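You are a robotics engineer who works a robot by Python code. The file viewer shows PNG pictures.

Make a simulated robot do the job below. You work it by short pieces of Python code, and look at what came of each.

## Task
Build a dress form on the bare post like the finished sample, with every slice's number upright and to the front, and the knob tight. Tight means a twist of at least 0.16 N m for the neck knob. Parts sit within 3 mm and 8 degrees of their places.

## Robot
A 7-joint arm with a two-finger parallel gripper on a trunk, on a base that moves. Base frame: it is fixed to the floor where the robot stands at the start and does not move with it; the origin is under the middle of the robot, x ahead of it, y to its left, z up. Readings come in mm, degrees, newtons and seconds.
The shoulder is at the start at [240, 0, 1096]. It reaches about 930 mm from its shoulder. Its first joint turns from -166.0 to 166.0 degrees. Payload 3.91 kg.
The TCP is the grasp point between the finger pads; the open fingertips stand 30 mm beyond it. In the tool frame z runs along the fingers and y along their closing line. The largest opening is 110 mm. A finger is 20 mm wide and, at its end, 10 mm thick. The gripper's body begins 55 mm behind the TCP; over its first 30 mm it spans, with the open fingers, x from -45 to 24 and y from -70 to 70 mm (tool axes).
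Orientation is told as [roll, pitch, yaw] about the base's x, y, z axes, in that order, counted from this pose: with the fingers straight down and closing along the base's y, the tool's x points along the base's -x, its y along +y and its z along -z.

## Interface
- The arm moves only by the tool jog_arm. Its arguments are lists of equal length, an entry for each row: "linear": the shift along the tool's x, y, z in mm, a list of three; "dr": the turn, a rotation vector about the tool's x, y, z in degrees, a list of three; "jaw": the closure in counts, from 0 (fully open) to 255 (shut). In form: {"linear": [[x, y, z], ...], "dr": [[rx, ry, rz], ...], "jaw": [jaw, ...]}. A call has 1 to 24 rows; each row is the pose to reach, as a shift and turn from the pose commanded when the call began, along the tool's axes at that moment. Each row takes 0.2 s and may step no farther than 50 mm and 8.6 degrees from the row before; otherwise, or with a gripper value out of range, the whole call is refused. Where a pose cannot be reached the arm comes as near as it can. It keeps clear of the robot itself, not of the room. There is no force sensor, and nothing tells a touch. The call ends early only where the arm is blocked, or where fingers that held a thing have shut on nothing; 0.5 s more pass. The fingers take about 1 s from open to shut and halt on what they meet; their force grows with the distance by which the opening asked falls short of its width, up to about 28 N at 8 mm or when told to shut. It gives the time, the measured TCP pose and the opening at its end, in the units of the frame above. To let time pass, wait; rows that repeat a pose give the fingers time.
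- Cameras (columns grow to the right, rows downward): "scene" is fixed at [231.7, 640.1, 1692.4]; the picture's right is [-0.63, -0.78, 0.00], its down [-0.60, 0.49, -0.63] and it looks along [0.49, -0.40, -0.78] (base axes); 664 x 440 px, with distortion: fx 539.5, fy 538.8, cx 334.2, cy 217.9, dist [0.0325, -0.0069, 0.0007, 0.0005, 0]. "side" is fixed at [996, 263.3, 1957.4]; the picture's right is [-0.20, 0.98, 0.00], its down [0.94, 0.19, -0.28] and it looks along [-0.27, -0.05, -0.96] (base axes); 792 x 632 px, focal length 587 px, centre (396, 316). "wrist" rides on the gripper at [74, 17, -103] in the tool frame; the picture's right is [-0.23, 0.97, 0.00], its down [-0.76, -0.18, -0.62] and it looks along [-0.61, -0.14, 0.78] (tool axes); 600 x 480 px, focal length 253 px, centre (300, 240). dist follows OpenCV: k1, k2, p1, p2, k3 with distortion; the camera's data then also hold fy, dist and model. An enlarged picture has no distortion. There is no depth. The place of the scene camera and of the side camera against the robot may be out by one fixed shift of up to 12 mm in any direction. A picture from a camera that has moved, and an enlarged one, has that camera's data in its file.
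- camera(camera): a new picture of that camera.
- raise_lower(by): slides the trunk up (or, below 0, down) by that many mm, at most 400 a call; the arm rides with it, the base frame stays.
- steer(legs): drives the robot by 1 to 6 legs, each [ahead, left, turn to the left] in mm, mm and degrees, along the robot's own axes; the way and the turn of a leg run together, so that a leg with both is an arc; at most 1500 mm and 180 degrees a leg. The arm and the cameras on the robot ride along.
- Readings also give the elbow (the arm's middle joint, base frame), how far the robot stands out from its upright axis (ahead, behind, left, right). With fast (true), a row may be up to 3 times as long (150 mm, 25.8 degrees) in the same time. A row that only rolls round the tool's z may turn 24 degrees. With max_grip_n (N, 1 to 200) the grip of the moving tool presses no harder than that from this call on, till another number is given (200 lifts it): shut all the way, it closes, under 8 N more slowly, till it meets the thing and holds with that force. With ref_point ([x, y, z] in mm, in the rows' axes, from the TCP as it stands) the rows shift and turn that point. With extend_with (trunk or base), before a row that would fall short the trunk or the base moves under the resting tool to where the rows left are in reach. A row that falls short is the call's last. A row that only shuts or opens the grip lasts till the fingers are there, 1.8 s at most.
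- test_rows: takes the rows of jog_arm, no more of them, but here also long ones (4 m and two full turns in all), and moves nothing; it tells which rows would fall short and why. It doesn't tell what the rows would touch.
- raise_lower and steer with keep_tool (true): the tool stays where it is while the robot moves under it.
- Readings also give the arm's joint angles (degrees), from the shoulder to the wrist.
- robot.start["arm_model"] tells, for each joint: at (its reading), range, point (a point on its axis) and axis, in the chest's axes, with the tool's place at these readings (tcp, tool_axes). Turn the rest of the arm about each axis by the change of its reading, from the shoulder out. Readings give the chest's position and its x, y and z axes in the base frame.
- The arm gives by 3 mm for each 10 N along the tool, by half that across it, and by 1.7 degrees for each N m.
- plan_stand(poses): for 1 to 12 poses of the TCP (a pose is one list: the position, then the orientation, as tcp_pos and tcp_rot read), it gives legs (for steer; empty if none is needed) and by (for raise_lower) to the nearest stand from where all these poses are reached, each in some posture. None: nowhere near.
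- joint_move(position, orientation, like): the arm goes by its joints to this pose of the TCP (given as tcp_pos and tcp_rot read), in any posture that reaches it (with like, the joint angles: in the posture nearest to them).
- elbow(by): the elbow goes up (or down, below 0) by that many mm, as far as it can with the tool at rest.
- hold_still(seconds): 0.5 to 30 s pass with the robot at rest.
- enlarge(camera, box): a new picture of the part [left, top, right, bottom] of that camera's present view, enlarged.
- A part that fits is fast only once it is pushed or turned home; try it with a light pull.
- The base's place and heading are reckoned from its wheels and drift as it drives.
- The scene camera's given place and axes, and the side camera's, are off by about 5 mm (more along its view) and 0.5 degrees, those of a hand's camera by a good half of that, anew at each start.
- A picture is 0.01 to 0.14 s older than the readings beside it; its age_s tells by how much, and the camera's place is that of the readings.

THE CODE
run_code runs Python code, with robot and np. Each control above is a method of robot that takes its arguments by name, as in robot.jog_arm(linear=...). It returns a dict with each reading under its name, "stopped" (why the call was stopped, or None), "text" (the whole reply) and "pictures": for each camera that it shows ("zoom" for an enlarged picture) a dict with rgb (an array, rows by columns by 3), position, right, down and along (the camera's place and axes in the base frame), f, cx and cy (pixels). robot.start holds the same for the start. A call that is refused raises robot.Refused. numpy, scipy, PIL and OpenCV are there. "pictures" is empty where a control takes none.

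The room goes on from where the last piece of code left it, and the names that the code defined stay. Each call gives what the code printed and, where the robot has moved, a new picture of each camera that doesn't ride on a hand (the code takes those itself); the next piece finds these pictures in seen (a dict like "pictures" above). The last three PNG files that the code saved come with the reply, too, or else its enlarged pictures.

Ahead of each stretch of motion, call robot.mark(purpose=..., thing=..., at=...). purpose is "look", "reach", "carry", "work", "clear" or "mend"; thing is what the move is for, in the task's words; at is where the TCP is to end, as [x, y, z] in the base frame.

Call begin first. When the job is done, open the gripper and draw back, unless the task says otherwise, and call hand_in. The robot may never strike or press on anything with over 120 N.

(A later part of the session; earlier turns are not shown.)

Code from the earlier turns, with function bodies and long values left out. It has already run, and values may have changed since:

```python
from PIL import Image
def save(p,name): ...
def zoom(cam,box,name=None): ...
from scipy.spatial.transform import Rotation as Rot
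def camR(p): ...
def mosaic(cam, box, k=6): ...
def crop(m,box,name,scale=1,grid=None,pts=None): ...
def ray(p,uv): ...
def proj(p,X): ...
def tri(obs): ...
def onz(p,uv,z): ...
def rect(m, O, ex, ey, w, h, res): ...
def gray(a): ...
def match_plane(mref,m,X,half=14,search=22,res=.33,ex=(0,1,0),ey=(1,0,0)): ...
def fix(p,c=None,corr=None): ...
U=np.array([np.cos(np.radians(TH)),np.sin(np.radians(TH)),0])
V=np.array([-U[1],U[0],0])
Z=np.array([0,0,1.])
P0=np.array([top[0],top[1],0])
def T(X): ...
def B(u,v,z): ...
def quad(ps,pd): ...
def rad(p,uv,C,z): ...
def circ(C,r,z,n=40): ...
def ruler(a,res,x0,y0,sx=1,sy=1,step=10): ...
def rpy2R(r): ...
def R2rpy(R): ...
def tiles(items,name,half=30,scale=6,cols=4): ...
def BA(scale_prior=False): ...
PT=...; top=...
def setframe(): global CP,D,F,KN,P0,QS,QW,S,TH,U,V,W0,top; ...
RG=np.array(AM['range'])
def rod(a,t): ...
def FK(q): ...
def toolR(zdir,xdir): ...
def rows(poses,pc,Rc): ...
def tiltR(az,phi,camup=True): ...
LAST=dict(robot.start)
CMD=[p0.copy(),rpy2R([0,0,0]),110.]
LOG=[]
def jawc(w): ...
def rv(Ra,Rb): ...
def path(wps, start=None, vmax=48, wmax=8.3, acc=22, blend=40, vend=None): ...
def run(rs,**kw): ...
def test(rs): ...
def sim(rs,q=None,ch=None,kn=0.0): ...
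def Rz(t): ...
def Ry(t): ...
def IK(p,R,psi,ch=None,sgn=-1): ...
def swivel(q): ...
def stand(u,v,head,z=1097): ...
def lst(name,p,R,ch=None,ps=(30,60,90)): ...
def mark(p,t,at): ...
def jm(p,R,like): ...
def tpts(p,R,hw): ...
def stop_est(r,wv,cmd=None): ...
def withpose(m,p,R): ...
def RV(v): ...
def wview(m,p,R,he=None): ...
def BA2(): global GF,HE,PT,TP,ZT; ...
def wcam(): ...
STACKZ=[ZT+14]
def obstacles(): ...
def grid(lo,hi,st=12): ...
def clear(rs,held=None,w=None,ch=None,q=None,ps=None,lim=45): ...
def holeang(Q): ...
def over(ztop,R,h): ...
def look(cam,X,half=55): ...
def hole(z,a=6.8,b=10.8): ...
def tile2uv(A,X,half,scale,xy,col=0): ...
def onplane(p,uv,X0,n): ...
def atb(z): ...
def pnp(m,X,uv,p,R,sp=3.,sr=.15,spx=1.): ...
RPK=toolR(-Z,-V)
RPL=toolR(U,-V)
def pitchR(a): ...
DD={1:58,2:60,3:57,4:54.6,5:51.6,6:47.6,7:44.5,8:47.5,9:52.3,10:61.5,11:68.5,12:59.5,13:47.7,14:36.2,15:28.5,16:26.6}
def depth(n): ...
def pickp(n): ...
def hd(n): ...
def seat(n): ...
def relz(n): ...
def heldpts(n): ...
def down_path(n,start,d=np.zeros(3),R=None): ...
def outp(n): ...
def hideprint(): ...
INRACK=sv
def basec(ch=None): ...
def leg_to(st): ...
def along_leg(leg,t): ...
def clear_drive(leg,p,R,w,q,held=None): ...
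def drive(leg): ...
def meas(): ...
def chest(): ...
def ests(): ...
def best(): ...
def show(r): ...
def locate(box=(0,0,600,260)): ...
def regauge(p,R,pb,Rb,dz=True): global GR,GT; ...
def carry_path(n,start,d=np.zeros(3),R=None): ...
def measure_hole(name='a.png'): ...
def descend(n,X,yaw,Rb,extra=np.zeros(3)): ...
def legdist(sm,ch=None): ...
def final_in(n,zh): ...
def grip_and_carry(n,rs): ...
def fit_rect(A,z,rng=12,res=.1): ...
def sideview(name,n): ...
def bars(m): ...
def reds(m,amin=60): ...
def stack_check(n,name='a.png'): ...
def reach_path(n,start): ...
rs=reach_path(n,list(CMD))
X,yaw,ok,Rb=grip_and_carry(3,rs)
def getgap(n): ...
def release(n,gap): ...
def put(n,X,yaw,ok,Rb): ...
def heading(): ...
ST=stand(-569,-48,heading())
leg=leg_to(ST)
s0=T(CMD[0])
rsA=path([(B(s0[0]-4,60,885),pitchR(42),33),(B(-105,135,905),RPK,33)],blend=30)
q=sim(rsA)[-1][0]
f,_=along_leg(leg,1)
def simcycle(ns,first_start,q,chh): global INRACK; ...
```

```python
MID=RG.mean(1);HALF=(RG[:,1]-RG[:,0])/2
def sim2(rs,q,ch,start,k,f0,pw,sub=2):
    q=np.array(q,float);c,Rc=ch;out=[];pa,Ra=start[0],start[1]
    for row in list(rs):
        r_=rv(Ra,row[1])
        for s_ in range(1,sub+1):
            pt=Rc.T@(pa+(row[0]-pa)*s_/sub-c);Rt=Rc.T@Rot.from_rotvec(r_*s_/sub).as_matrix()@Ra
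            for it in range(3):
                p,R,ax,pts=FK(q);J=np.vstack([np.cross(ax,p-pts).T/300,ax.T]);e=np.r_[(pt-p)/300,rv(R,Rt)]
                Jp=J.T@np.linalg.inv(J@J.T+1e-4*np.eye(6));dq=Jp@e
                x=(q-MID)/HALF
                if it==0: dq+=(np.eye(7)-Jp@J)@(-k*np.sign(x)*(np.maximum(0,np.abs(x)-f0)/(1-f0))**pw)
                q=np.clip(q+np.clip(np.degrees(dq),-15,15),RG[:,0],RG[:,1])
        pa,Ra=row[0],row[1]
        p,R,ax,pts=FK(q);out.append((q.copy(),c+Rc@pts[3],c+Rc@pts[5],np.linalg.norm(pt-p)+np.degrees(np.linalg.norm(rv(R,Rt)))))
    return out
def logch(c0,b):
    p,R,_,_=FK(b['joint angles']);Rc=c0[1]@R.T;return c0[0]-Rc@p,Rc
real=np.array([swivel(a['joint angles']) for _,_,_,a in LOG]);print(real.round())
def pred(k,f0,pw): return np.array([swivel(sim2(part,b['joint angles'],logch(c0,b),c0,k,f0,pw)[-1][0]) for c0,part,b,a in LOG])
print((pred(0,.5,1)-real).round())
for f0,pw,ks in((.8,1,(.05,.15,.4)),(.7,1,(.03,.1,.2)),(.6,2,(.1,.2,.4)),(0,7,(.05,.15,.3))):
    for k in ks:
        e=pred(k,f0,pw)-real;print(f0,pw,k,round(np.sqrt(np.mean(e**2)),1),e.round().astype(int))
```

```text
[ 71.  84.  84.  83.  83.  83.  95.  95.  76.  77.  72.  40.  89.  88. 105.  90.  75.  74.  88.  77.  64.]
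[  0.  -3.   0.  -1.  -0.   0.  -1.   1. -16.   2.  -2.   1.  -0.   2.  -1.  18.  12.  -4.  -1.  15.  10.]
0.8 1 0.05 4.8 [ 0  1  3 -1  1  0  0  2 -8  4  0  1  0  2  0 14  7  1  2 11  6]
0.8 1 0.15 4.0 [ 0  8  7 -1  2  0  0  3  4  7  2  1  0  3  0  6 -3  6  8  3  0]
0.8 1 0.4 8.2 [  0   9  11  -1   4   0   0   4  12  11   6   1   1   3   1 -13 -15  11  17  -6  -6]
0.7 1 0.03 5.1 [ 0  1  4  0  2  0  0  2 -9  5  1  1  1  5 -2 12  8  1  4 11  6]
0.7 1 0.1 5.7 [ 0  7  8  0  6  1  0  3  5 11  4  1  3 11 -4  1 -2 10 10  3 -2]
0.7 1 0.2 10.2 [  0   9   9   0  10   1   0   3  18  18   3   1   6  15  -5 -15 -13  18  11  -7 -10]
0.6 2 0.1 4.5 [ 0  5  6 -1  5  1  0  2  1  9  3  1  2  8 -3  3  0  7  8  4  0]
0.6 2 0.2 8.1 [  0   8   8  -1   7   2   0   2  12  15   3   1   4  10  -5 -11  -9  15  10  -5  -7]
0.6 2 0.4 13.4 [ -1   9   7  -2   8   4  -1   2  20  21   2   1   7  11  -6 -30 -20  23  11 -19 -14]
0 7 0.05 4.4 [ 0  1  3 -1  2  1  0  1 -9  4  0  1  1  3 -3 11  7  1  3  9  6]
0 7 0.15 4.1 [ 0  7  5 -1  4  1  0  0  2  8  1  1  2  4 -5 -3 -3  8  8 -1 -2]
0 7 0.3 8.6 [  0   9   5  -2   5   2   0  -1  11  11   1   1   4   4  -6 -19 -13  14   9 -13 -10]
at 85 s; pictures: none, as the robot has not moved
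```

```python
sim0=sim;KN_=[.12]
def sim(rs,q=None,ch=None,kn=None):
    q=np.array(LAST['joint angles'] if q is None else q,float);c,Rc=ch or chest();p,R,_,_=FK(q)
    return sim2(rs,q,(c,Rc),(c+Rc@p,Rc@R),KN_[0],.82,1)
clear_drive(leg,CMD[0],CMD[1],25,LAST['joint angles'])
st=[f(CMD[0]),CMD[1],25];n=4
def first4(st): return path([(B(-85,165,900),pitchR(48),33)]+final_in(4,897),start=st,blend=24)
def simcycle(ns,first,q,chh):
    global INRACK
    sv=set(INRACK);sz=STACKZ[0]
    try:
        for n in ns:
            print('--- slice',n);INRACK.discard(n)
            rs=first if n==ns[0] else reach_path(n,[outp(n-1),RPL,25])
            clear(rs,ch=chh,q=q,lim=40);sm=sim(rs,q,chh);q=sm[-1][0]
            rs=carry_path(n,[pickp(n),RPK,0]);clear(rs[4:],heldpts(n),21,ch=chh,q=sim(rs[:4],q,chh)[-1][0],lim=40);sm2=sim(rs,q,chh);q=sm2[-1][0]
            rs=down_path(n,list(rs[-1]))+[(outp(n),RPL,27)];sm3=sim(rs,q,chh);q=sm3[-1][0];STACKZ[0]=seat(n)+21
            print('  j4max',[round(max(x[0][3] for x in s_)) for s_ in(sm,sm2,sm3)],'end',q.round(),'leg',min(legdist(sm+sm2+sm3,chh)))
    finally: INRACK=sv;STACKZ[0]=sz
simcycle(range(4,11),first4(st),LAST['joint angles'],ST)
```

```text
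0.0 tcp [-92.  -1. 850.] base [-705.  -80.    0.] 1 rows; clearances {'body-table': (74, 0), 'body-stack': (81, 0), 'fing-post': (56, 0), 'fing-stack': (0, 0), 'cam-table': (89, 0), 'wrist-table': (88, 0)} 
  sim end q [  19.   54. -126.  131.  -49.  -98.   -1.] psi [63, 63] maxerr 0.0
0.2 tcp [-108.   26.  850.] base [-721.  -53.    0.] 1 rows; clearances {'body-table': (74, 0), 'fing-post': (72, 0), 'fing-stack': (12, 0)} 
  sim end q [  19.   54. -126.  131.  -49.  -98.   -1.] psi [63, 63] maxerr 0.0
0.4 tcp [-124.   54.  850.] base [-737.  -25.    0.] 1 rows; clearances {'body-table': (74, 0), 'fing-stack': (28, 0)} 
  sim end q [  19.   54. -126.  131.  -49.  -98.   -1.] psi [63, 63] maxerr 0.0
0.6 tcp [-140.   81.  850.] base [-753.    2.    0.] 1 rows; clearances {'body-table': (74, 0), 'fing-s7': (90, 0), 'fing-stack': (44, 0)} 
  sim end q [  19.   54. -126.  131.  -49.  -98.   -1.] psi [63, 63] maxerr 0.0
0.8 tcp [-156.  109.  850.] base [-769.   30.    0.] 1 rows; clearances {'body-table': (75, 0), 'body-rack1': (81, 0), 'fing-s7': (67, 0), 'fing-s13': (86, 0), 'fing-stack': (61, 0)} 
  sim end q [  19.   54. -126.  131.  -49.  -98.   -1.] psi [63, 63] maxerr 0.0
1.0 tcp [-172.  136.  850.] base [-785.   57.    0.] 1 rows; clearances {'body-table': (79, 0), 'body-rack1': (73, 0), 'fing-s7': (55, 0), 'fing-s16': (79, 0), 'fing-rack1': (83, 0), 'fing-stack': (85, 0)} 
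  sim end q [  19.   54. -126.  131.  -49.  -98.   -1.] psi [63, 63] maxerr 0.0
--- slice 4
17 rows; clearances {'fing-s7': (35, 3), 'fing-s13': (39, 7), 'fing-s9': (9, 16), 'fing-s12': (8, 16)} 
  sim end q [-32.  74. -61.  44.  58. -97. -47.] psi [62, 53, 48, 50, 55, 57, 57] maxerr 0.0
14 rows; clearances {'held-post': (10, 13), 'fing-post': (13, 13)} 
  sim end q [ 33.  86. -77. 138.   9. -80. -12.] psi [63, 71, 79, 85, 81, 81] maxerr 0.0
  j4max [134, 138, 139] end [  43.   64. -123.  132.  -42.  -73.    4.] leg 205
--- slice 5
18 rows; clearances {'fing-stack': (0, 0), 'fing-s10': (8, 17), 'fing-s8': (9, 17), 'fing-rack-1': (38, 17)} 
  sim end q [ 20.  88. -99.  59.  94. -81. -77.] psi [76, 83, 92, 97, 98, 98, 97] maxerr 0.0
14 rows; clearances {'held-post': (10, 13), 'fing-post': (12, 13)} 
  sim end q [ 34.  91. -79. 138.  10. -78.  -7.] psi [97, 95, 93, 85, 87, 87] maxerr 0.0
  j4max [140, 138, 139] end [  40.   71. -122.  135.  -38.  -77.    7.] leg 200
--- slice 6
17 rows; clearances {'fing-stack': (0, 0), 'fing-s8': (8, 16), 'fing-s14': (10, 16), 'fing-rack-1': (29, 16)} 
  sim end q [  36.   94. -105.   88.   94.  -75.  -66.] psi [83, 90, 99, 103, 104, 104, 104] maxerr 0.0
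14 rows; clearances {'held-post': (10, 13), 'fing-post': (8, 13)} 
  sim end q [ 34.  94. -80. 137.  11. -77.  -4.] psi [102, 100, 97, 88, 89, 90] maxerr 0.0
  j4max [141, 137, 138] end [  38.   74. -120.  136.  -34.  -79.    8.] leg 195
--- slice 7
17 rows; clearances {'fing-stack': (0, 0), 'fing-s13': (8, 16), 'fing-s16': (13, 16), 'fing-rack1': (23, 16)} 
  sim end q [-12.  75. -87.  88.  75. -93. -16.] psi [84, 81, 76, 75, 76, 77, 77] maxerr 0.0
14 rows; clearances {'held-post': (10, 13), 'fing-post': (5, 13)} 
  sim end q [ 35. 102. -83. 137.  12. -75.   4.] psi [83, 91, 98, 102, 100, 99] maxerr 0.0
  j4max [140, 137, 138] end [  34.   84. -119.  138.  -28.  -83.   14.] leg 205
--- slice 8
17 rows; clearances {'fing-stack': (0, 0), 'fing-rack-1': (28, 16)} 
  sim end q [  28.   95. -109.   75.  101.  -73.  -71.] psi [95, 102, 111, 110, 109, 109, 109] maxerr 0.0
14 rows; clearances {'held-post': (10, 13), 'fing-post': (8, 13)} 
  sim end q [ 35.  96. -81. 137.  11. -77.  -2.] psi [108, 105, 100, 90, 92, 92] maxerr 0.0
  j4max [142, 137, 139] end [  37.   79. -114.  139.  -26.  -81.    7.] leg 198
--- slice 9
17 rows; clearances {'fing-stack': (0, 0), 'fing-s13': (8, 16), 'fing-rack1': (36, 16), 'fore-stack': (40, 16)} 
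  sim end q [-21.  78. -83.  63.  76. -91. -33.] psi [87, 84, 81, 78, 78, 78, 78] maxerr 0.0
14 rows; clearances {'held-post': (10, 13), 'fing-post': (12, 13)} 
  sim end q [ 36. 101. -82. 138.  12. -77.   3.] psi [82, 88, 95, 101, 98, 97] maxerr 0.0
  j4max [141, 138, 142] end [  35.   86. -113.  142.  -22.  -84.   11.] leg 205
--- slice 10
18 rows; clearances {'fing-stack': (0, 0)} 
  sim end q [   7.   89. -104.   35.  101.  -82.  -89.] psi [94, 100, 106, 105, 103, 103, 103] maxerr 0.0
14 rows; clearances {'held-post': (10, 13), 'fing-post': (19, 13)} 
  sim end q [ 36.  97. -81. 139.  12. -78.  -1.] psi [103, 104, 102, 91, 93, 93] maxerr 0.0
  j4max [144, 139, 144] end [  37.   84. -109.  144.  -19.  -83.    6.] leg 199
at 85 s; pictures: none, as the robot has not moved
```

```python
ZO=top[2]+26.5
def depth(n): return min(DD[n]-13,34) if n<15 else DD[n]-11
mark('reach','slice 4',pickp(4))
r=drive(leg)
t=T(pickp(4))
rs=path([(B(-85,165,902),pitchR(48),33),(B(t[0],t[1],900),RPK,33)],blend=24);clear(rs);tx=test(rs);assert 'every row' in tx,tx
r=run(rs)
p,R,pb,Rb,m=locate();crop(m,[0,0,3600,1560],'a.png',scale=.3);print(T(p)-t,p-CMD[0],np.degrees(rv(CMD[1],R)))
```

```text
t 87.0 stop None T [-172.8  133.2  848.8] w 25.0 err [ 0.8 -2.2  0.1] [-0.33 -0.21  0.42] q [  18.   55. -127.  131.  -49.  -98.   -0.] psi 65 elbowT [-351. -226.  873.] chest z 1096.6
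[35.4, 554.5, -36.2] shoulder [-571.    -48.39 1096.64]
13 rows; clearances {'fing-s7': (36, 3), 'fing-s13': (40, 8), 'fing-s9': (42, 10), 'fing-s4': (34, 12), 'fing-s12': (35, 12)} 
  sim end q [ -32.   78.  -57.   44.   57. -103.  -47.] psi [62, 53, 48, 51, 55, 55] maxerr 0.0
t 90.6 stop None T [ 61.3 239.9 901.6] w 33.1 err [ 1.  -0.4  1.6] [-0.28 -0.46  0.39] q [ -34.   76.  -51.   44.   51. -105.  -49.] psi 49 elbowT [-224.   26. 1037.] chest z 1096.5
7 labels, rms px 0.27 true-reading [-0.11  2.24  0.07] [-0.06  0.06 -0.  ]
[ 0.36  2.04 69.14] [0.7  1.95 0.86] [-0.34 -0.31  0.38]
at 91 s; pictures: scene, side, a.png
```

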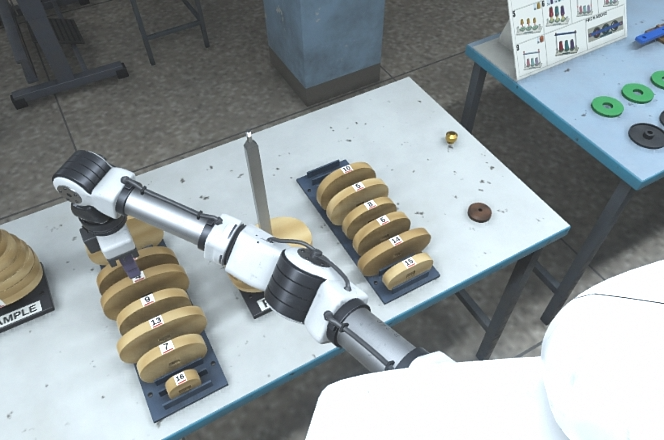

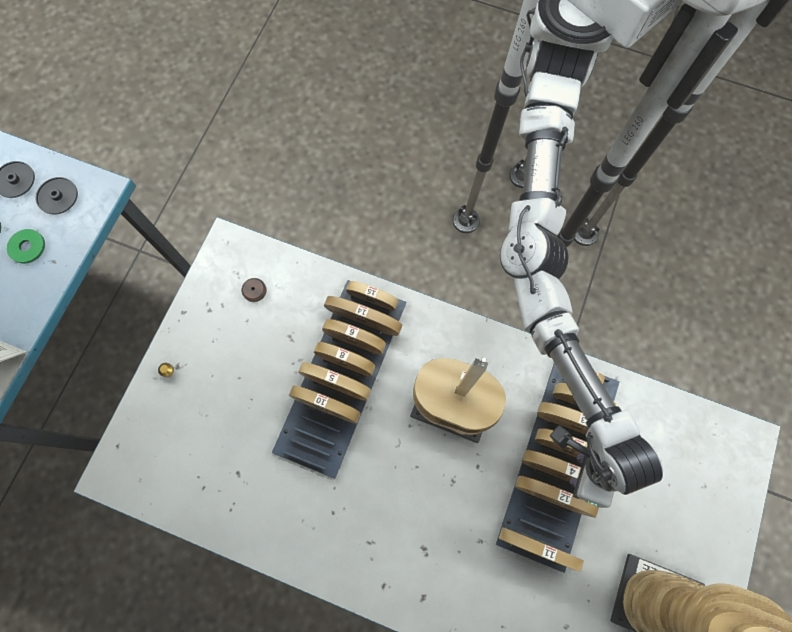

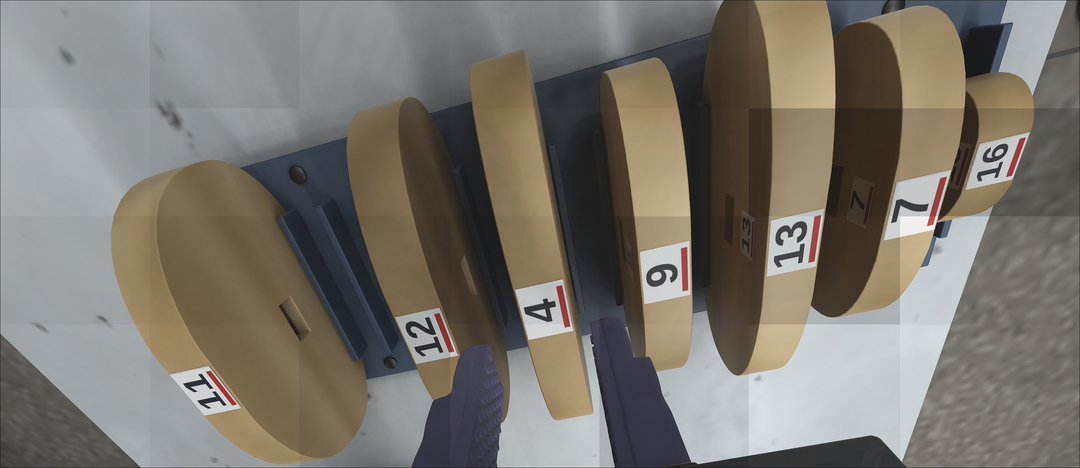

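```python
regauge(p,R,pb,Rb,dz=False);CMD[1]=RV([-.2,-.17,.22])@CMD[1]
for k,uv,du in ((11,(295,318),-2.9),(12,(468,276),-2.9),(13,(729,220),18.1)): print(k,T(onplane(wview(m,p,R),np.array(uv)/.3,PT['r%d'%k]+du*U,U))-T(PT['r%d'%k]))
X,yaw,ok,Rb=grip_and_carry(4,path([(pickp(4),RPK,33,20)]))
```

```text
11 [ -2.9   -0.89 -68.48]
12 [ -2.9   -2.46 -59.07]
13 [ 18.1   -0.32 -45.77]
t 92.4 stop None T [ 62.  238.7 833.2] w 20.8 err [ 1.5 -1.6  1.5] [ 0.1  -0.02 -0.11] q [-34.  72. -51.  42.  49. -99. -50.] psi 48 elbowT [-231.   28. 1005.] chest z 1096.5
pick err [ 0.86 -0.69  1.25]
18 rows; clearances {'fing-s9': (19, 0), 'fing-s12': (17, 0), 'held-table': (22, 0), 'held-rack1': (0, 0), 'fing-post': (15, 17), 'held-post': (16, 17)} 
  sim end q [ 31.  79. -72. 137.   9. -80. -20.] psi [48, 51, 60, 69, 76, 75, 73] maxerr 0.0
t 96.6 stop None T [ -49.9    2.4 1165.7] w 20.8 err [0.  2.4 1.3] [-0.12 -0.08  0.19] q [ 26.  68. -66. 137.   6. -82. -33.] psi 60 elbowT [-342. -295.  972.] chest z 1096.2
(67, 107) (67, 107) hole [   1.78    2.21 1174.06] e [0.05 0.05] scores 14.7 12.2 yaw 0.25 0.0 dz -1.4 side only [   2.15    2.15 1175.43] tilt [-0.05  0.07  0.17] OK
at 97 s; pictures: scene, side, b.png, a.png
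```

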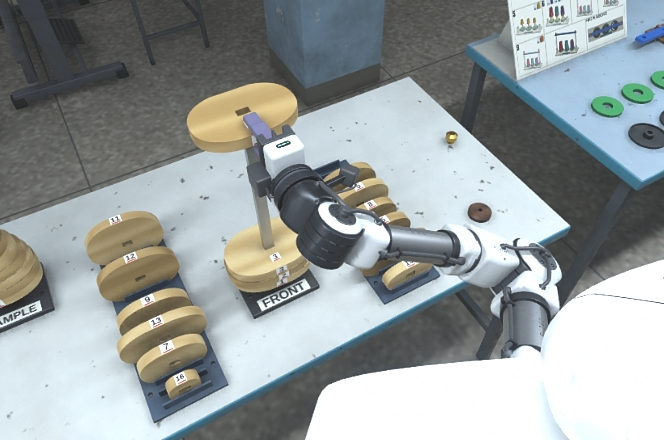

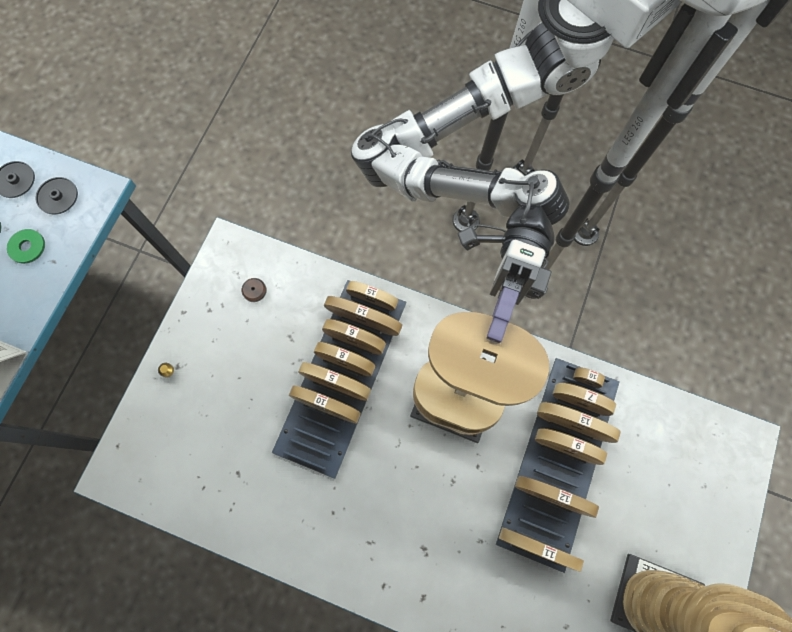

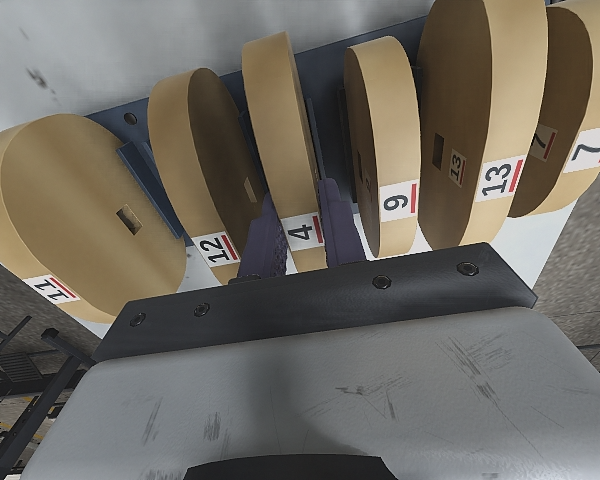

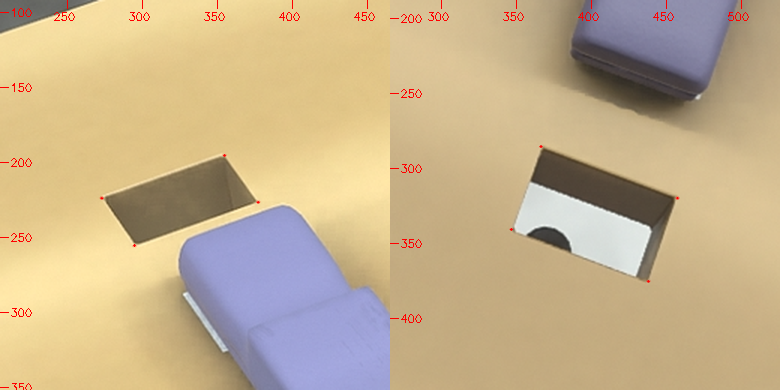

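```python
DD.update({11:67.5,12:58.5,13:46.8,10:60.5})
put(4,X,yaw,ok,Rb)
n=5;INRACK.discard(n);rs=reach_path(n,list(CMD));clear(rs);print(test(rs))
```

```text
14 rows; clearances {'fing-post': (15, 0), 'fing-stack': (5, 13)} 
  sim end q [  53.   43. -113.  126.  -41.  -53.  -16.] psi [60, 58, 56, 51, 49, 49] maxerr 0.0
t 99.6 stop None T [-51.2  -1.6 877.2] w 20.8 err [0.2 0.6 2.4] [-0.04 -0.06  0.69] q [  53.   43. -113.  126.  -40.  -52.  -16.] psi 50 elbowT [-493. -272.  824.] chest z 1096.5
at bottom [0.35 0.17 1.5 ] [-0.03 -0.04  0.6 ]
gap 23.9 [np.float64(823.7763759237816), np.float64(868.6713844314829)]
t 101.6 stop None T [-93.5  -2.4 870.8] w 25.0 err [ 0.7 -0.3  1. ] [-0.05 -0.06  0.19] q [  60.   44. -122.  132.  -45.  -55.  -14.] psi 50 elbowT [-527. -282.  825.] chest z 1096.6
slice, label v, dz: [(1, 4.9, -0.3), (2, -0.5, -0.4), (3, 1.9, -0.0), (4, -4.3, -0.4)]
18 rows; clearances {'fing-stack': (0, 0), 'fing-s10': (8, 17), 'fing-s8': (9, 17), 'body-s10': (42, 17), 'fing-rack-1': (38, 17)} 
  sim end q [ 20.  78. -81.  58.  75. -91. -79.] psi [51, 60, 66, 70, 75, 76, 76] maxerr 0.0
every row is in reach
at 102 s; pictures: scene, side, b.png, c.png, a.png
```

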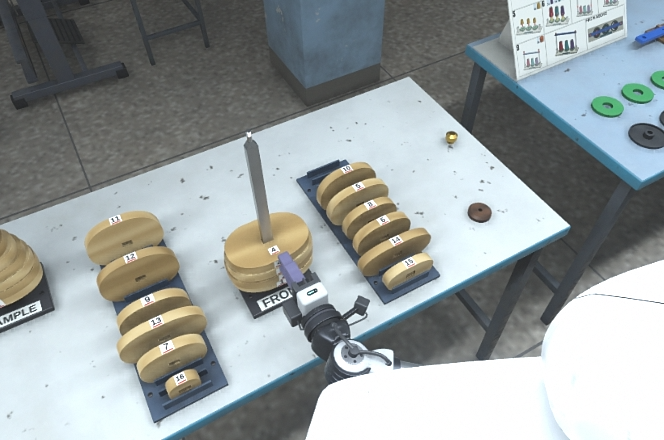

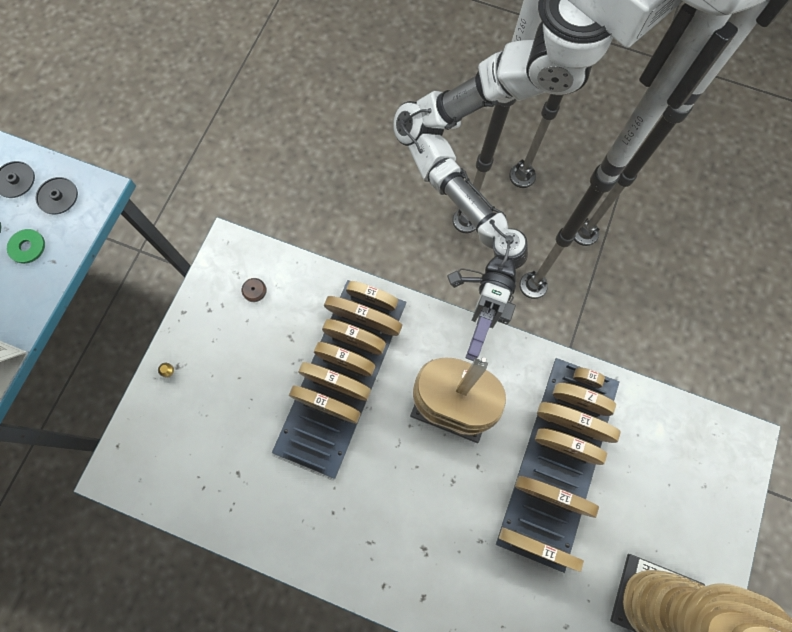

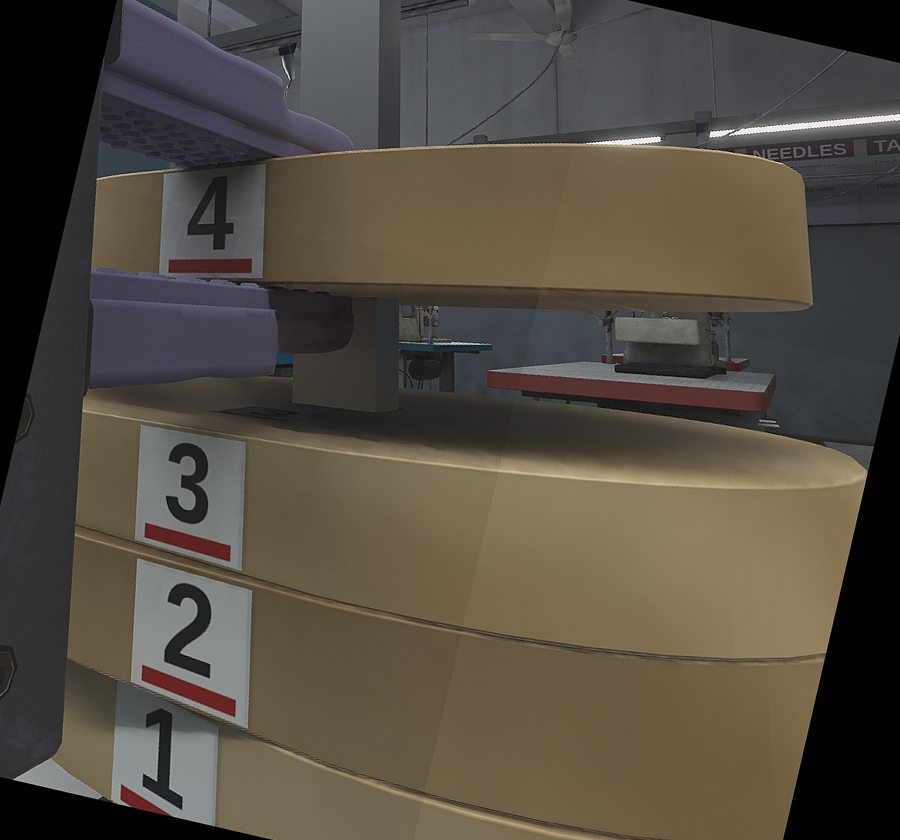

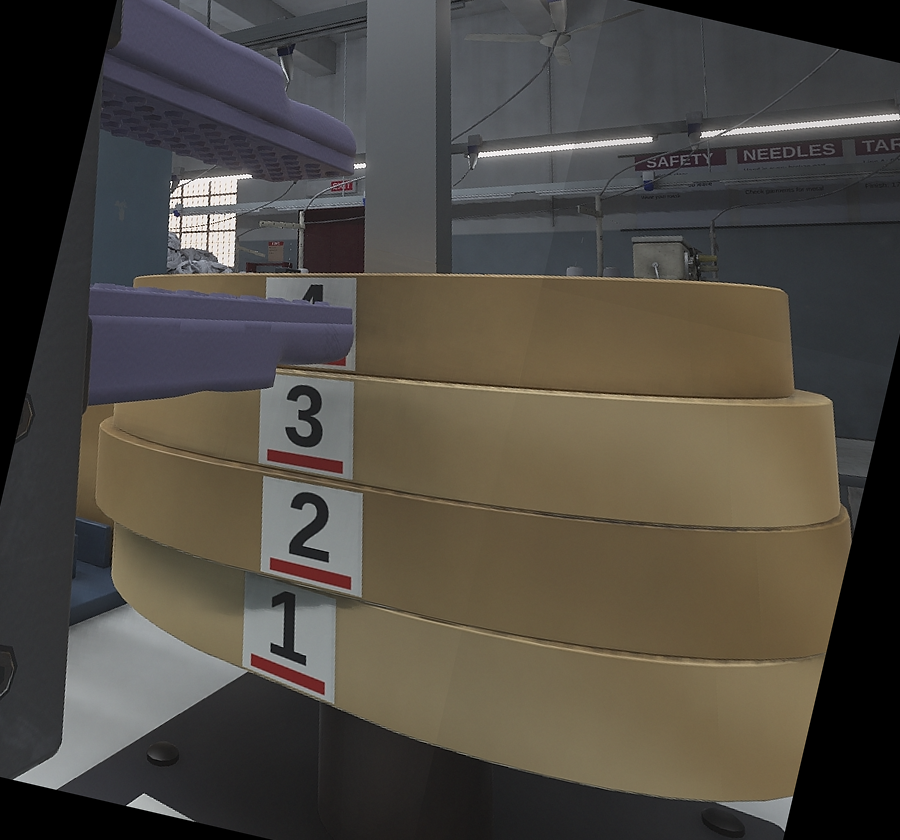

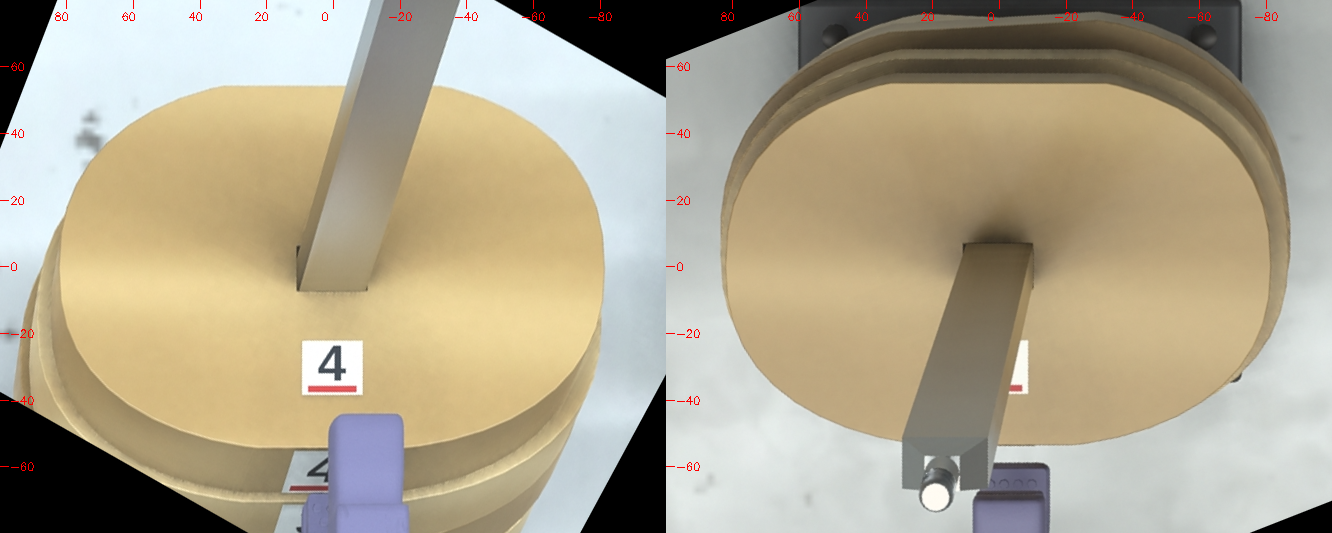

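```python
def getgap(n):
    m=sideview('/tmp/b.bmp',n);c=[T(onplane(m,c,P0,V)) for c,h,a in reds(m,150)];zs=[]
    for k,z in((n-1,seat(n-1)+2.9),(n,relz(n)-7.6)):
        cc=[x for x in c if abs(x[2]-z)<8 and abs(x[0]+DD[k])<13];zs.append(float(min(cc,key=lambda x:abs(x[0]+DD[k]))[2]) if cc else None)
    assert zs[1] is not None,'held label not found'
    z0=seat(n-1)+2.9;g=zs[1]-(z0 if zs[0] is None else (zs[0]+z0)/2)-21;print('gap %.1f'%g,zs);return g
def release(n,gap):
    pa,Ra=CMD[0].copy(),CMD[1].copy();ov=DD[n-1]-DD[n]+depth(n)   # finger length over the slice below
    L=max(ov,depth(n))+7;up=max(0,17.6-gap)
    sink=np.clip(gap+up-14.5,0,6) if ov-depth(n)<14 else 0
    po=pa-L*U+(up-sink)*Z
    mark('clear','slice %d'%n,po)
    st=[pa+up*Z,Ra,25]
    w=[(st[0]-max(ov-22,2)*U,Ra,25,12),(st[0]-max(ov-10,12)*U-sink*Z,Ra,25,12)] if sink else []
    rs=([(st[0],Ra,0)] if up>.4 else [])+[tuple(st) if up>.4 else (pa,Ra,25)]+path(w+[(po,Ra,25,12)],start=st,acc=12,blend=3)
    tx=test(rs);assert 'every row' in tx,tx
    run(rs);STACKZ[0]=seat(n)+21
    sideview('/tmp/c.bmp',n);stack_check(n,'/tmp/d.bmp')
def sheet():
    o=Image.new('RGB',(1100,900));o.paste(Image.open('/tmp/b.bmp').resize((550,513)),(0,0));o.paste(Image.open('/tmp/c.bmp').resize((550,513)),(550,0))
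    o.paste(Image.open('/tmp/d.bmp').crop((0,0,666,533)).resize((483,387)),(0,513));o.paste(Image.open('/tmp/a.bmp').resize((616,308)),(484,540));o.save('a.png')
def put(n,X,yaw,ok,Rb):
    if not(ok and np.abs(T(X)[:2]).max()<8 and abs(yaw)<3): Image.open('/tmp/a.bmp').save('a.png');raise RuntimeError('check the hole')
    descend(n,X,yaw,Rb,extra=np.clip(.35*T(X)[1],-.8,.8)*V);g=getgap(n)
    if not 15<g<24: Image.open('/tmp/b.bmp').save('a.png');raise RuntimeError('check the gap')
    release(n,g);sheet()
def grip_and_carry(n,rs):
    INRACK.discard(n)
    mark('reach','slice %d'%n,pickp(n))
    r=run(rs+[(pickp(n),RPK,0)]);assert 19<r['gripper_width']<22.5
    pb,Rb=best();print('pick err',(pb-CMD[0])@np.c_[U,V,Z]);assert np.linalg.norm(pb-CMD[0])<3.5
    rs=carry_path(n,list(CMD));clear(rs,heldpts(n),21,lim=25);tx=test(rs+down_path(n,list(rs[-1])));assert 'every row' in tx,tx
    mark('carry','slice %d'%n,B(-hd(n),0,relz(n)))
    r=run(rs)
    return measure_hole('/tmp/a.bmp')
def plan(n):
    INRACK.discard(n);rs=reach_path(n,list(CMD));print('NEXT',n);clear(rs);print(test(rs));return rs
res=grip_and_carry(5,rs);put(5,*res);rs=plan(6)
```

```text
t 106.2 stop None T [  60.3 -241.7  823.2] w 21.0 err [-0.2 -1.7  0.5] [-0.2   0.03  0.09] q [ 20.  77. -79.  58.  73. -92. -80.] psi 74 elbowT [-303. -275. 1024.] chest z 1096.4
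pick err [-0.13 -1.34  0.47]
18 rows; clearances {'fing-s8': (19, 0), 'fing-s10': (14, 0), 'held-table': (22, 0), 'held-rack-1': (0, 0), 'fing-post': (13, 17), 'held-post': (16, 17)} 
  sim end q [ 28.  72. -69. 137.   7. -81. -28.] psi [74, 74, 70, 66, 63, 64, 65] maxerr 0.0
t 110.3 stop None T [ -48.1    0.3 1166.2] w 21.0 err [-0.4  0.4  1.8] [ 0.13  0.18 -0.01] q [ 28.  71. -68. 137.   8. -82. -29.] psi 64 elbowT [-343. -305.  992.] chest z 1095.2
(67, 107) (67, 107) hole [  -1.34    1.06 1174.33] e [0.09 0.09] scores 10.7 10.4 yaw -0.25 0.25 dz -1.3 side only [  -0.95    1.05 1175.67] tilt [ 0.14  0.27 -0.06] OK
13 rows; clearances {'fing-post': (10, 0), 'fing-stack': (5, 12)} 
  sim end q [  47.   48. -110.  128.  -37.  -58.  -14.] psi [64, 62, 60, 56, 55, 55] maxerr 0.0
t 113.4 stop None T [-46.4  -2.  895.6] w 21.0 err [-0.4 -1.5  0.2] [-0.11  0.2   0.08] q [  48.   48. -110.  128.  -37.  -57.  -14.] psi 55 elbowT [-470. -287.  849.] chest z 1097.7
at bottom [ 0.31 -0.61  0.54] [-0.06  0.2   0.15]
gap 19.9 [847.8712170819083, 888.2898878142307]
t 115.3 stop None T [-87.6  -2.  891.2] w 24.7 err [ 1.3 -1.7  1.2] [-0.11  0.2   0.08] q [  54.   48. -118.  134.  -41.  -60.  -13.] psi 55 elbowT [-500. -297.  847.] chest z 1097.7
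slice, label v, dz: [(1, 3.0, 0.9), (2, -2.3, 0.4), (3, 0.0, 0.6), (4, 0.6, 0.7)]
NEXT 6
17 rows; clearances {'fing-stack': (0, 0), 'fing-s8': (8, 16), 'fing-s14': (10, 16), 'fing-rack-1': (29, 16)} 
  sim end q [ 38.  76. -87.  87.  76. -92. -68.] psi [56, 64, 69, 73, 78, 78, 78] maxerr 0.0
every row is in reach
at 115 s; pictures: scene, side, a.png
```

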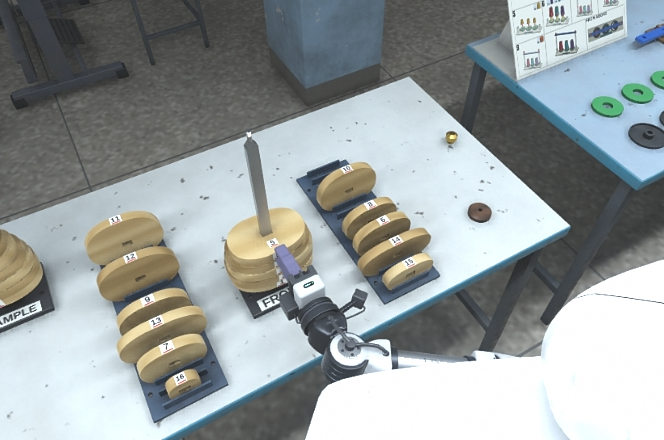

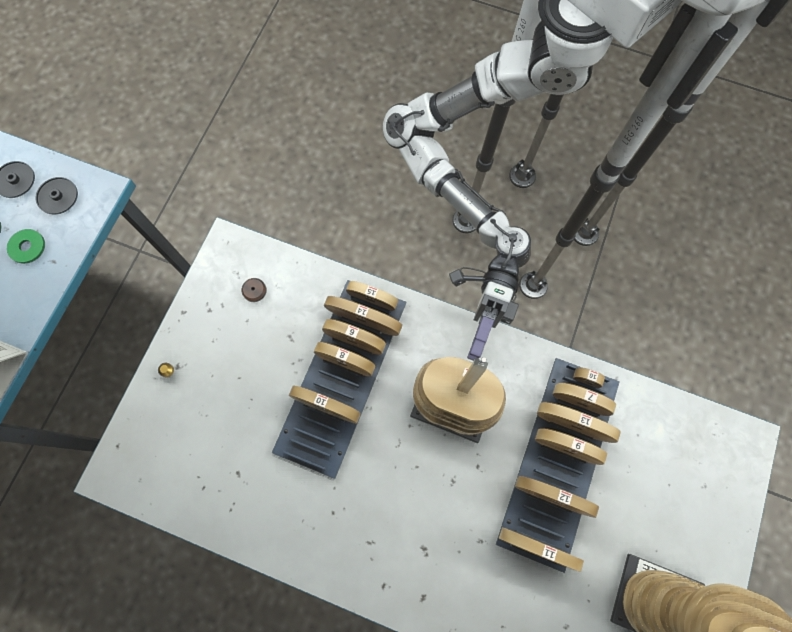

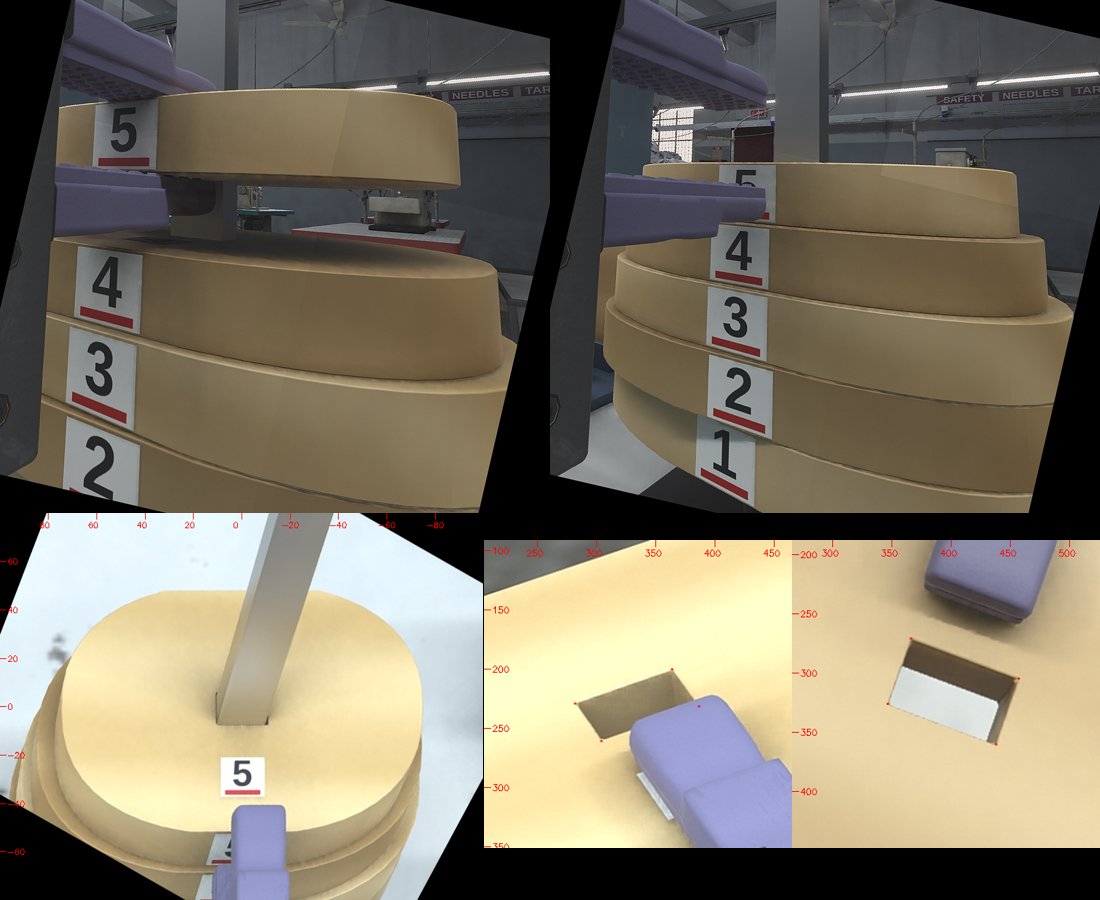

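```python
def depth(n): return min(DD[n]-18,34) if n<14 else 22 if n==14 else DD[n]-11
def measure_hole(name='a.png'):
    pb,Rb=best();zt=pb[2]+10.5-1.2;Xc=B(0,0,zt);A1=look('scene',Xc);A2=look('side',Xc)
    s1,X1,y1=fit_rect(A1,zt);s2,X2,y2=fit_rect(A2,zt)
    X,e=tri([(A1,proj(A1,X1)),(A2,proj(A2,X2))]);ok=e.max()<.4 and abs(X[2]-zt)<3
    print('hole',T(X),'e',e.round(2),'scores %.1f %.1f'%(s1,s2),'yaw',y1,y2,'dz %.1f'%(X[2]-zt),'side only',T(X2),'tilt',np.degrees(rv(RPL,Rb)),'OK' if ok else 'BAD')
    if not ok: X=X2
    Y=RV([0,0,y2]);pts=X+(hole(0)-P0)@Y.T
    tiles([(A,proj(A,Xc),proj(A,pts)) for A in (A1,A2)],name,half=130,scale=1.5,cols=2)
    return X,y2,ok,Rb
rs=reach_path(6,list(CMD))
res=grip_and_carry(6,rs);put(6,*res);rs=plan(7)
```

```text
t 119.8 stop None T [ -38.7 -241.3  818.7] w 20.8 err [ 0.9 -1.5  0.6] [-0.13 -0.18  0.19] q [ 38.  75. -85.  87.  74. -94. -68.] psi 76 elbowT [-387. -343. 1007.] chest z 1097.9
pick err [ 0.81 -0.29  0.99]
18 rows; clearances {'fing-s8': (19, 0), 'fing-s14': (19, 0), 'held-table': (22, 0), 'held-rack-1': (0, 0), 'fing-post': (13, 17), 'held-post': (16, 17)} 
  sim end q [ 29.  74. -70. 137.   8. -81. -26.] psi [76, 77, 73, 68, 65, 66, 67] maxerr 0.0
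t 123.8 stop None T [ -47.3    0.4 1168.3] w 20.8 err [0.7 0.3 3.9] [-0.08  0.12  0.09] q [ 28.  72. -68. 137.   8. -81. -28.] psi 65 elbowT [-341. -308. 1000.] chest z 1098.1
(67, 107) (67, 107) hole [  -0.29    0.86 1176.39] e [0.19 0.19] scores 10.3 10.7 yaw 0.5 0.25 dz 0.1 side only [  -0.25    1.05 1176.31] tilt [-0.08  0.23  0.15] OK
13 rows; clearances {'fing-post': (12, 12), 'fing-stack': (3, 12)} 
  sim end q [  46.   50. -109.  129.  -35.  -60.  -14.] psi [65, 63, 61, 58, 57, 57] maxerr 0.0
t 126.8 stop None T [-48.   -1.  914.2] w 20.8 err [-0.4 -0.6 -0.2] [0.05 0.12 0.09] q [  46.   51. -109.  130.  -34.  -60.  -14.] psi 58 elbowT [-453. -294.  860.] chest z 1097.4
at bottom [-0.05 -0.19 -0.37] [-0.01  0.09  0.04]
gap 17.3 [868.0827593268205, 906.3404847965002]
t 128.6 stop None T [-87.8  -1.4 912.8] w 25.1 err [ 0.3 -1.   1.3] [0.05 0.12 0.09] q [  52.   51. -115.  136.  -38.  -63.  -14.] psi 57 elbowT [-483. -303.  858.] chest z 1097.5
slice, label v, dz: [(1, 3.8, -0.5), (2, -1.6, -0.9), (3, 0.8, -0.3), (4, 1.4, 0.0), (5, 0.1, 0.4)]
NEXT 7
17 rows; clearances {'fing-stack': (0, 0), 'fing-s13': (8, 16), 'fing-s16': (14, 16), 'fing-rack1': (30, 16)} 
  sim end q [-13.  70. -80.  88.  69. -99. -18.] psi [57, 54, 53, 55, 62, 68, 69] maxerr 0.0
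every row is in reach
at 129 s; pictures: scene, side, a.png
```

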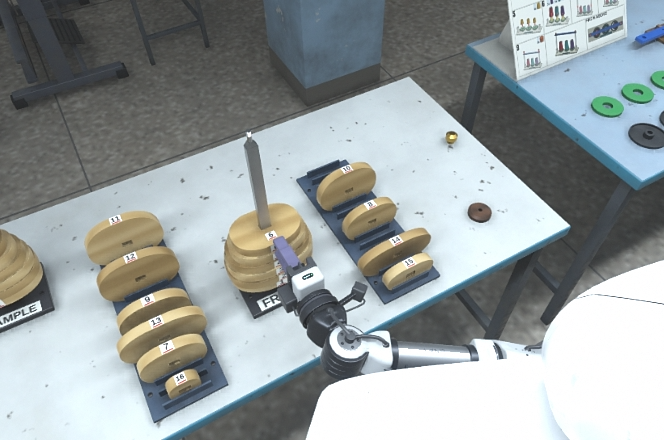

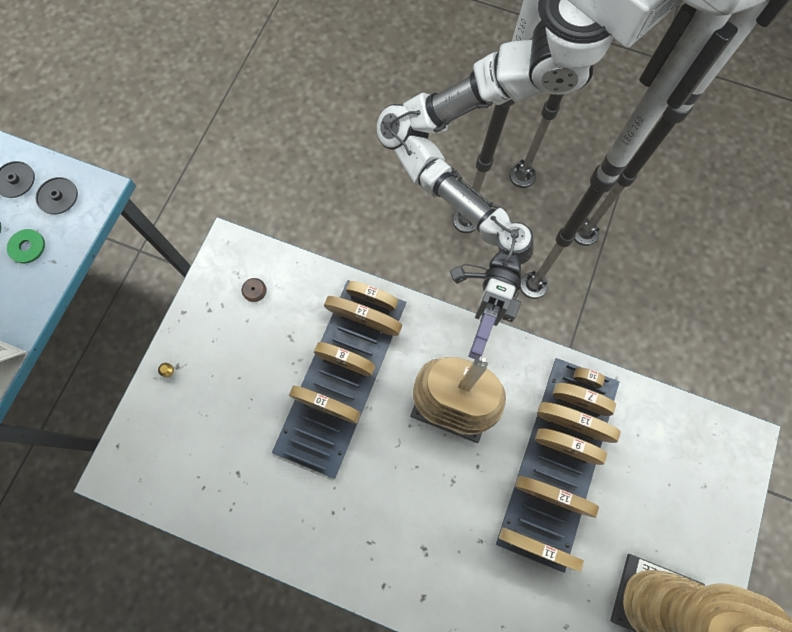

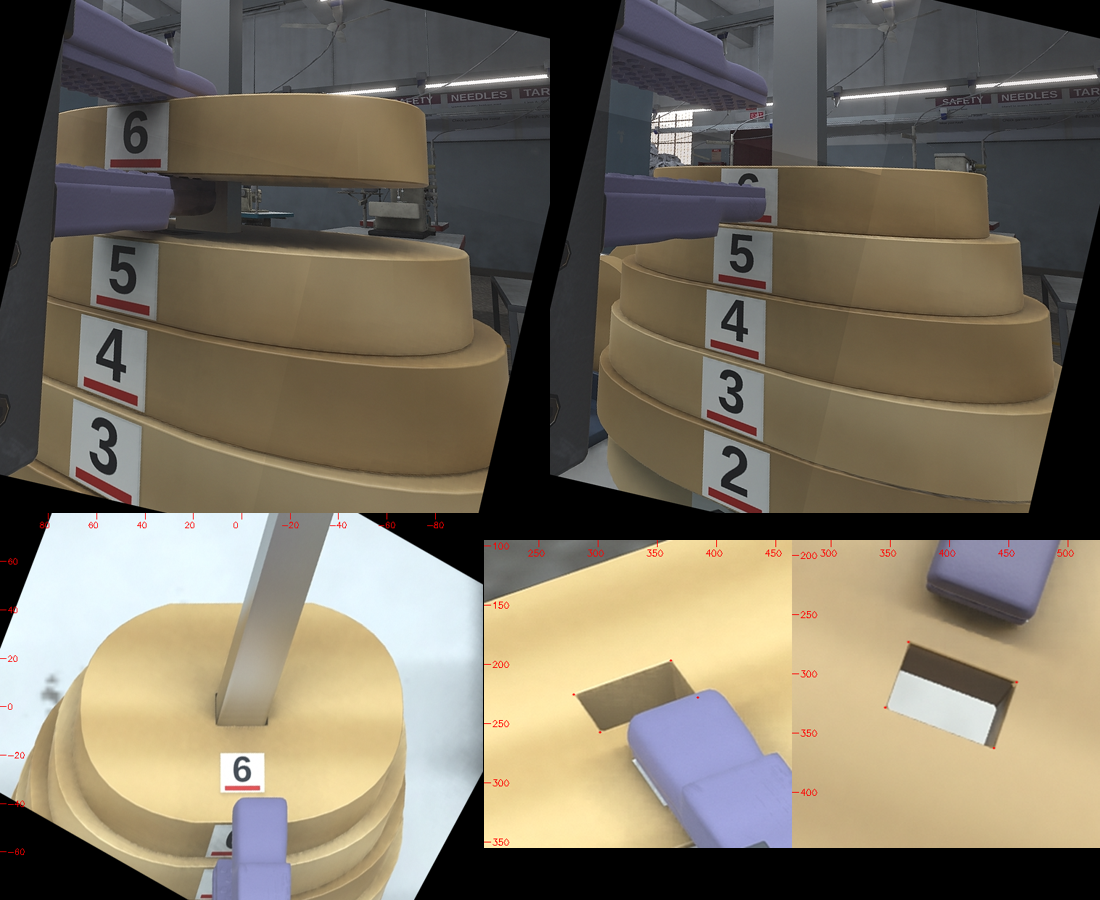

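```python
def robust(rs):
    out=[]
    for k in (0,.04,.12):
        KN_[0]=k;sm=sim(rs);out.append(min(swivel(x[0]) for x in sm));print(k,[round(swivel(x[0])) for x in sm[::2]],'j6',round(min(x[0][5] for x in sm)),'j4',round(max(x[0][3] for x in sm)),'err',round(max(x[3] for x in sm),1),'leg',min(legdist(sm)))
    KN_[0]=.06;return min(out)
assert robust(rs)>30
res=grip_and_carry(7,rs);put(7,*res);rs=plan(8)
```

```text
0 [57, 55, 53, 51, 49, 51, 51, 51, 51] j6 -115 j4 139 err 6.8 leg 203
0.04 [57, 55, 53, 52, 51, 52, 53, 55, 57] j6 -115 j4 139 err 3.2 leg 203
0.12 [57, 55, 53, 53, 54, 57, 62, 66, 69] j6 -113 j4 139 err 0.0 leg 203
t 133.0 stop None T [-89.2 240.3 816.3] w 20.6 err [0.6 0.1 1.1] [-0.3   0.05  0.29] q [-12.  73. -84.  88.  73. -96. -17.] psi 74 elbowT [-231.  -92.  997.] chest z 1097.0
pick err [ 0.29 -0.08  0.45]
18 rows; clearances {'fing-s13': (15, 0), 'held-table': (22, 0), 'held-rack1': (0, 0), 'fing-post': (13, 17), 'held-post': (16, 17)} 
  sim end q [ 36. 100. -81. 137.  13. -76.   2.] psi [74, 77, 85, 93, 99, 98, 97] maxerr 0.0
t 137.1 stop None T [ -48.1    0.9 1165.2] w 20.6 err [0.  0.9 0.8] [ 0.02  0.1  -0.11] q [ 36.  99. -80. 137.  13. -76.   0.] psi 95 elbowT [-373. -340. 1158.] chest z 1096.5
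(66, 106) (67, 107) hole [  -0.86    1.72 1174.77] e [0.04 0.04] scores 10.6 11.2 yaw 0.75 0.5 dz 1.2 side only [  -1.17    1.84 1173.59] tilt [ 0.    0.07 -0.12] OK
12 rows; clearances {'fing-post': (11, 0), 'fing-stack': (5, 11)} 
  sim end q [  33.   81. -115.  131.  -26.  -78.   12.] psi [95, 94, 93, 92, 91] maxerr 0.0
t 139.7 stop None T [-47.1  -0.7 938.8] w 20.6 err [0.1 0.  1.7] [-0.11 -0.04  0.19] q [  34.   80. -114.  132.  -26.  -77.   11.] psi 91 elbowT [-369. -334. 1019.] chest z 1095.0
at bottom [0.5  0.12 1.07] [-0.1  -0.05  0.12]
gap 21.0 [888.2032017907317, 930.5080003451983]
t 141.5 stop None T [-83.7  -3.3 932.2] w 24.7 err [-0.4 -2.4  1.1] [-0.1   0.06  0.19] q [  36.   80. -118.  137.  -30.  -80.   11.] psi 90 elbowT [-380. -343. 1016.] chest z 1098.0
slice, label v, dz: [(1, 3.4, -1.0), (2, -1.9, -1.5), (3, 0.4, -1.0), (4, 1.1, -0.6), (5, -0.2, -0.1), (6, -0.0, -0.2)]
NEXT 8
17 rows; clearances {'fing-stack': (0, 0), 'fing-post': (44, 2), 'fing-rack-1': (32, 16)} 
  sim end q [  28.   95. -108.   74.  100.  -74.  -72.] psi [91, 97, 106, 109, 108, 108, 108] maxerr 0.0
every row is in reach
at 142 s; pictures: scene, side, a.png
```

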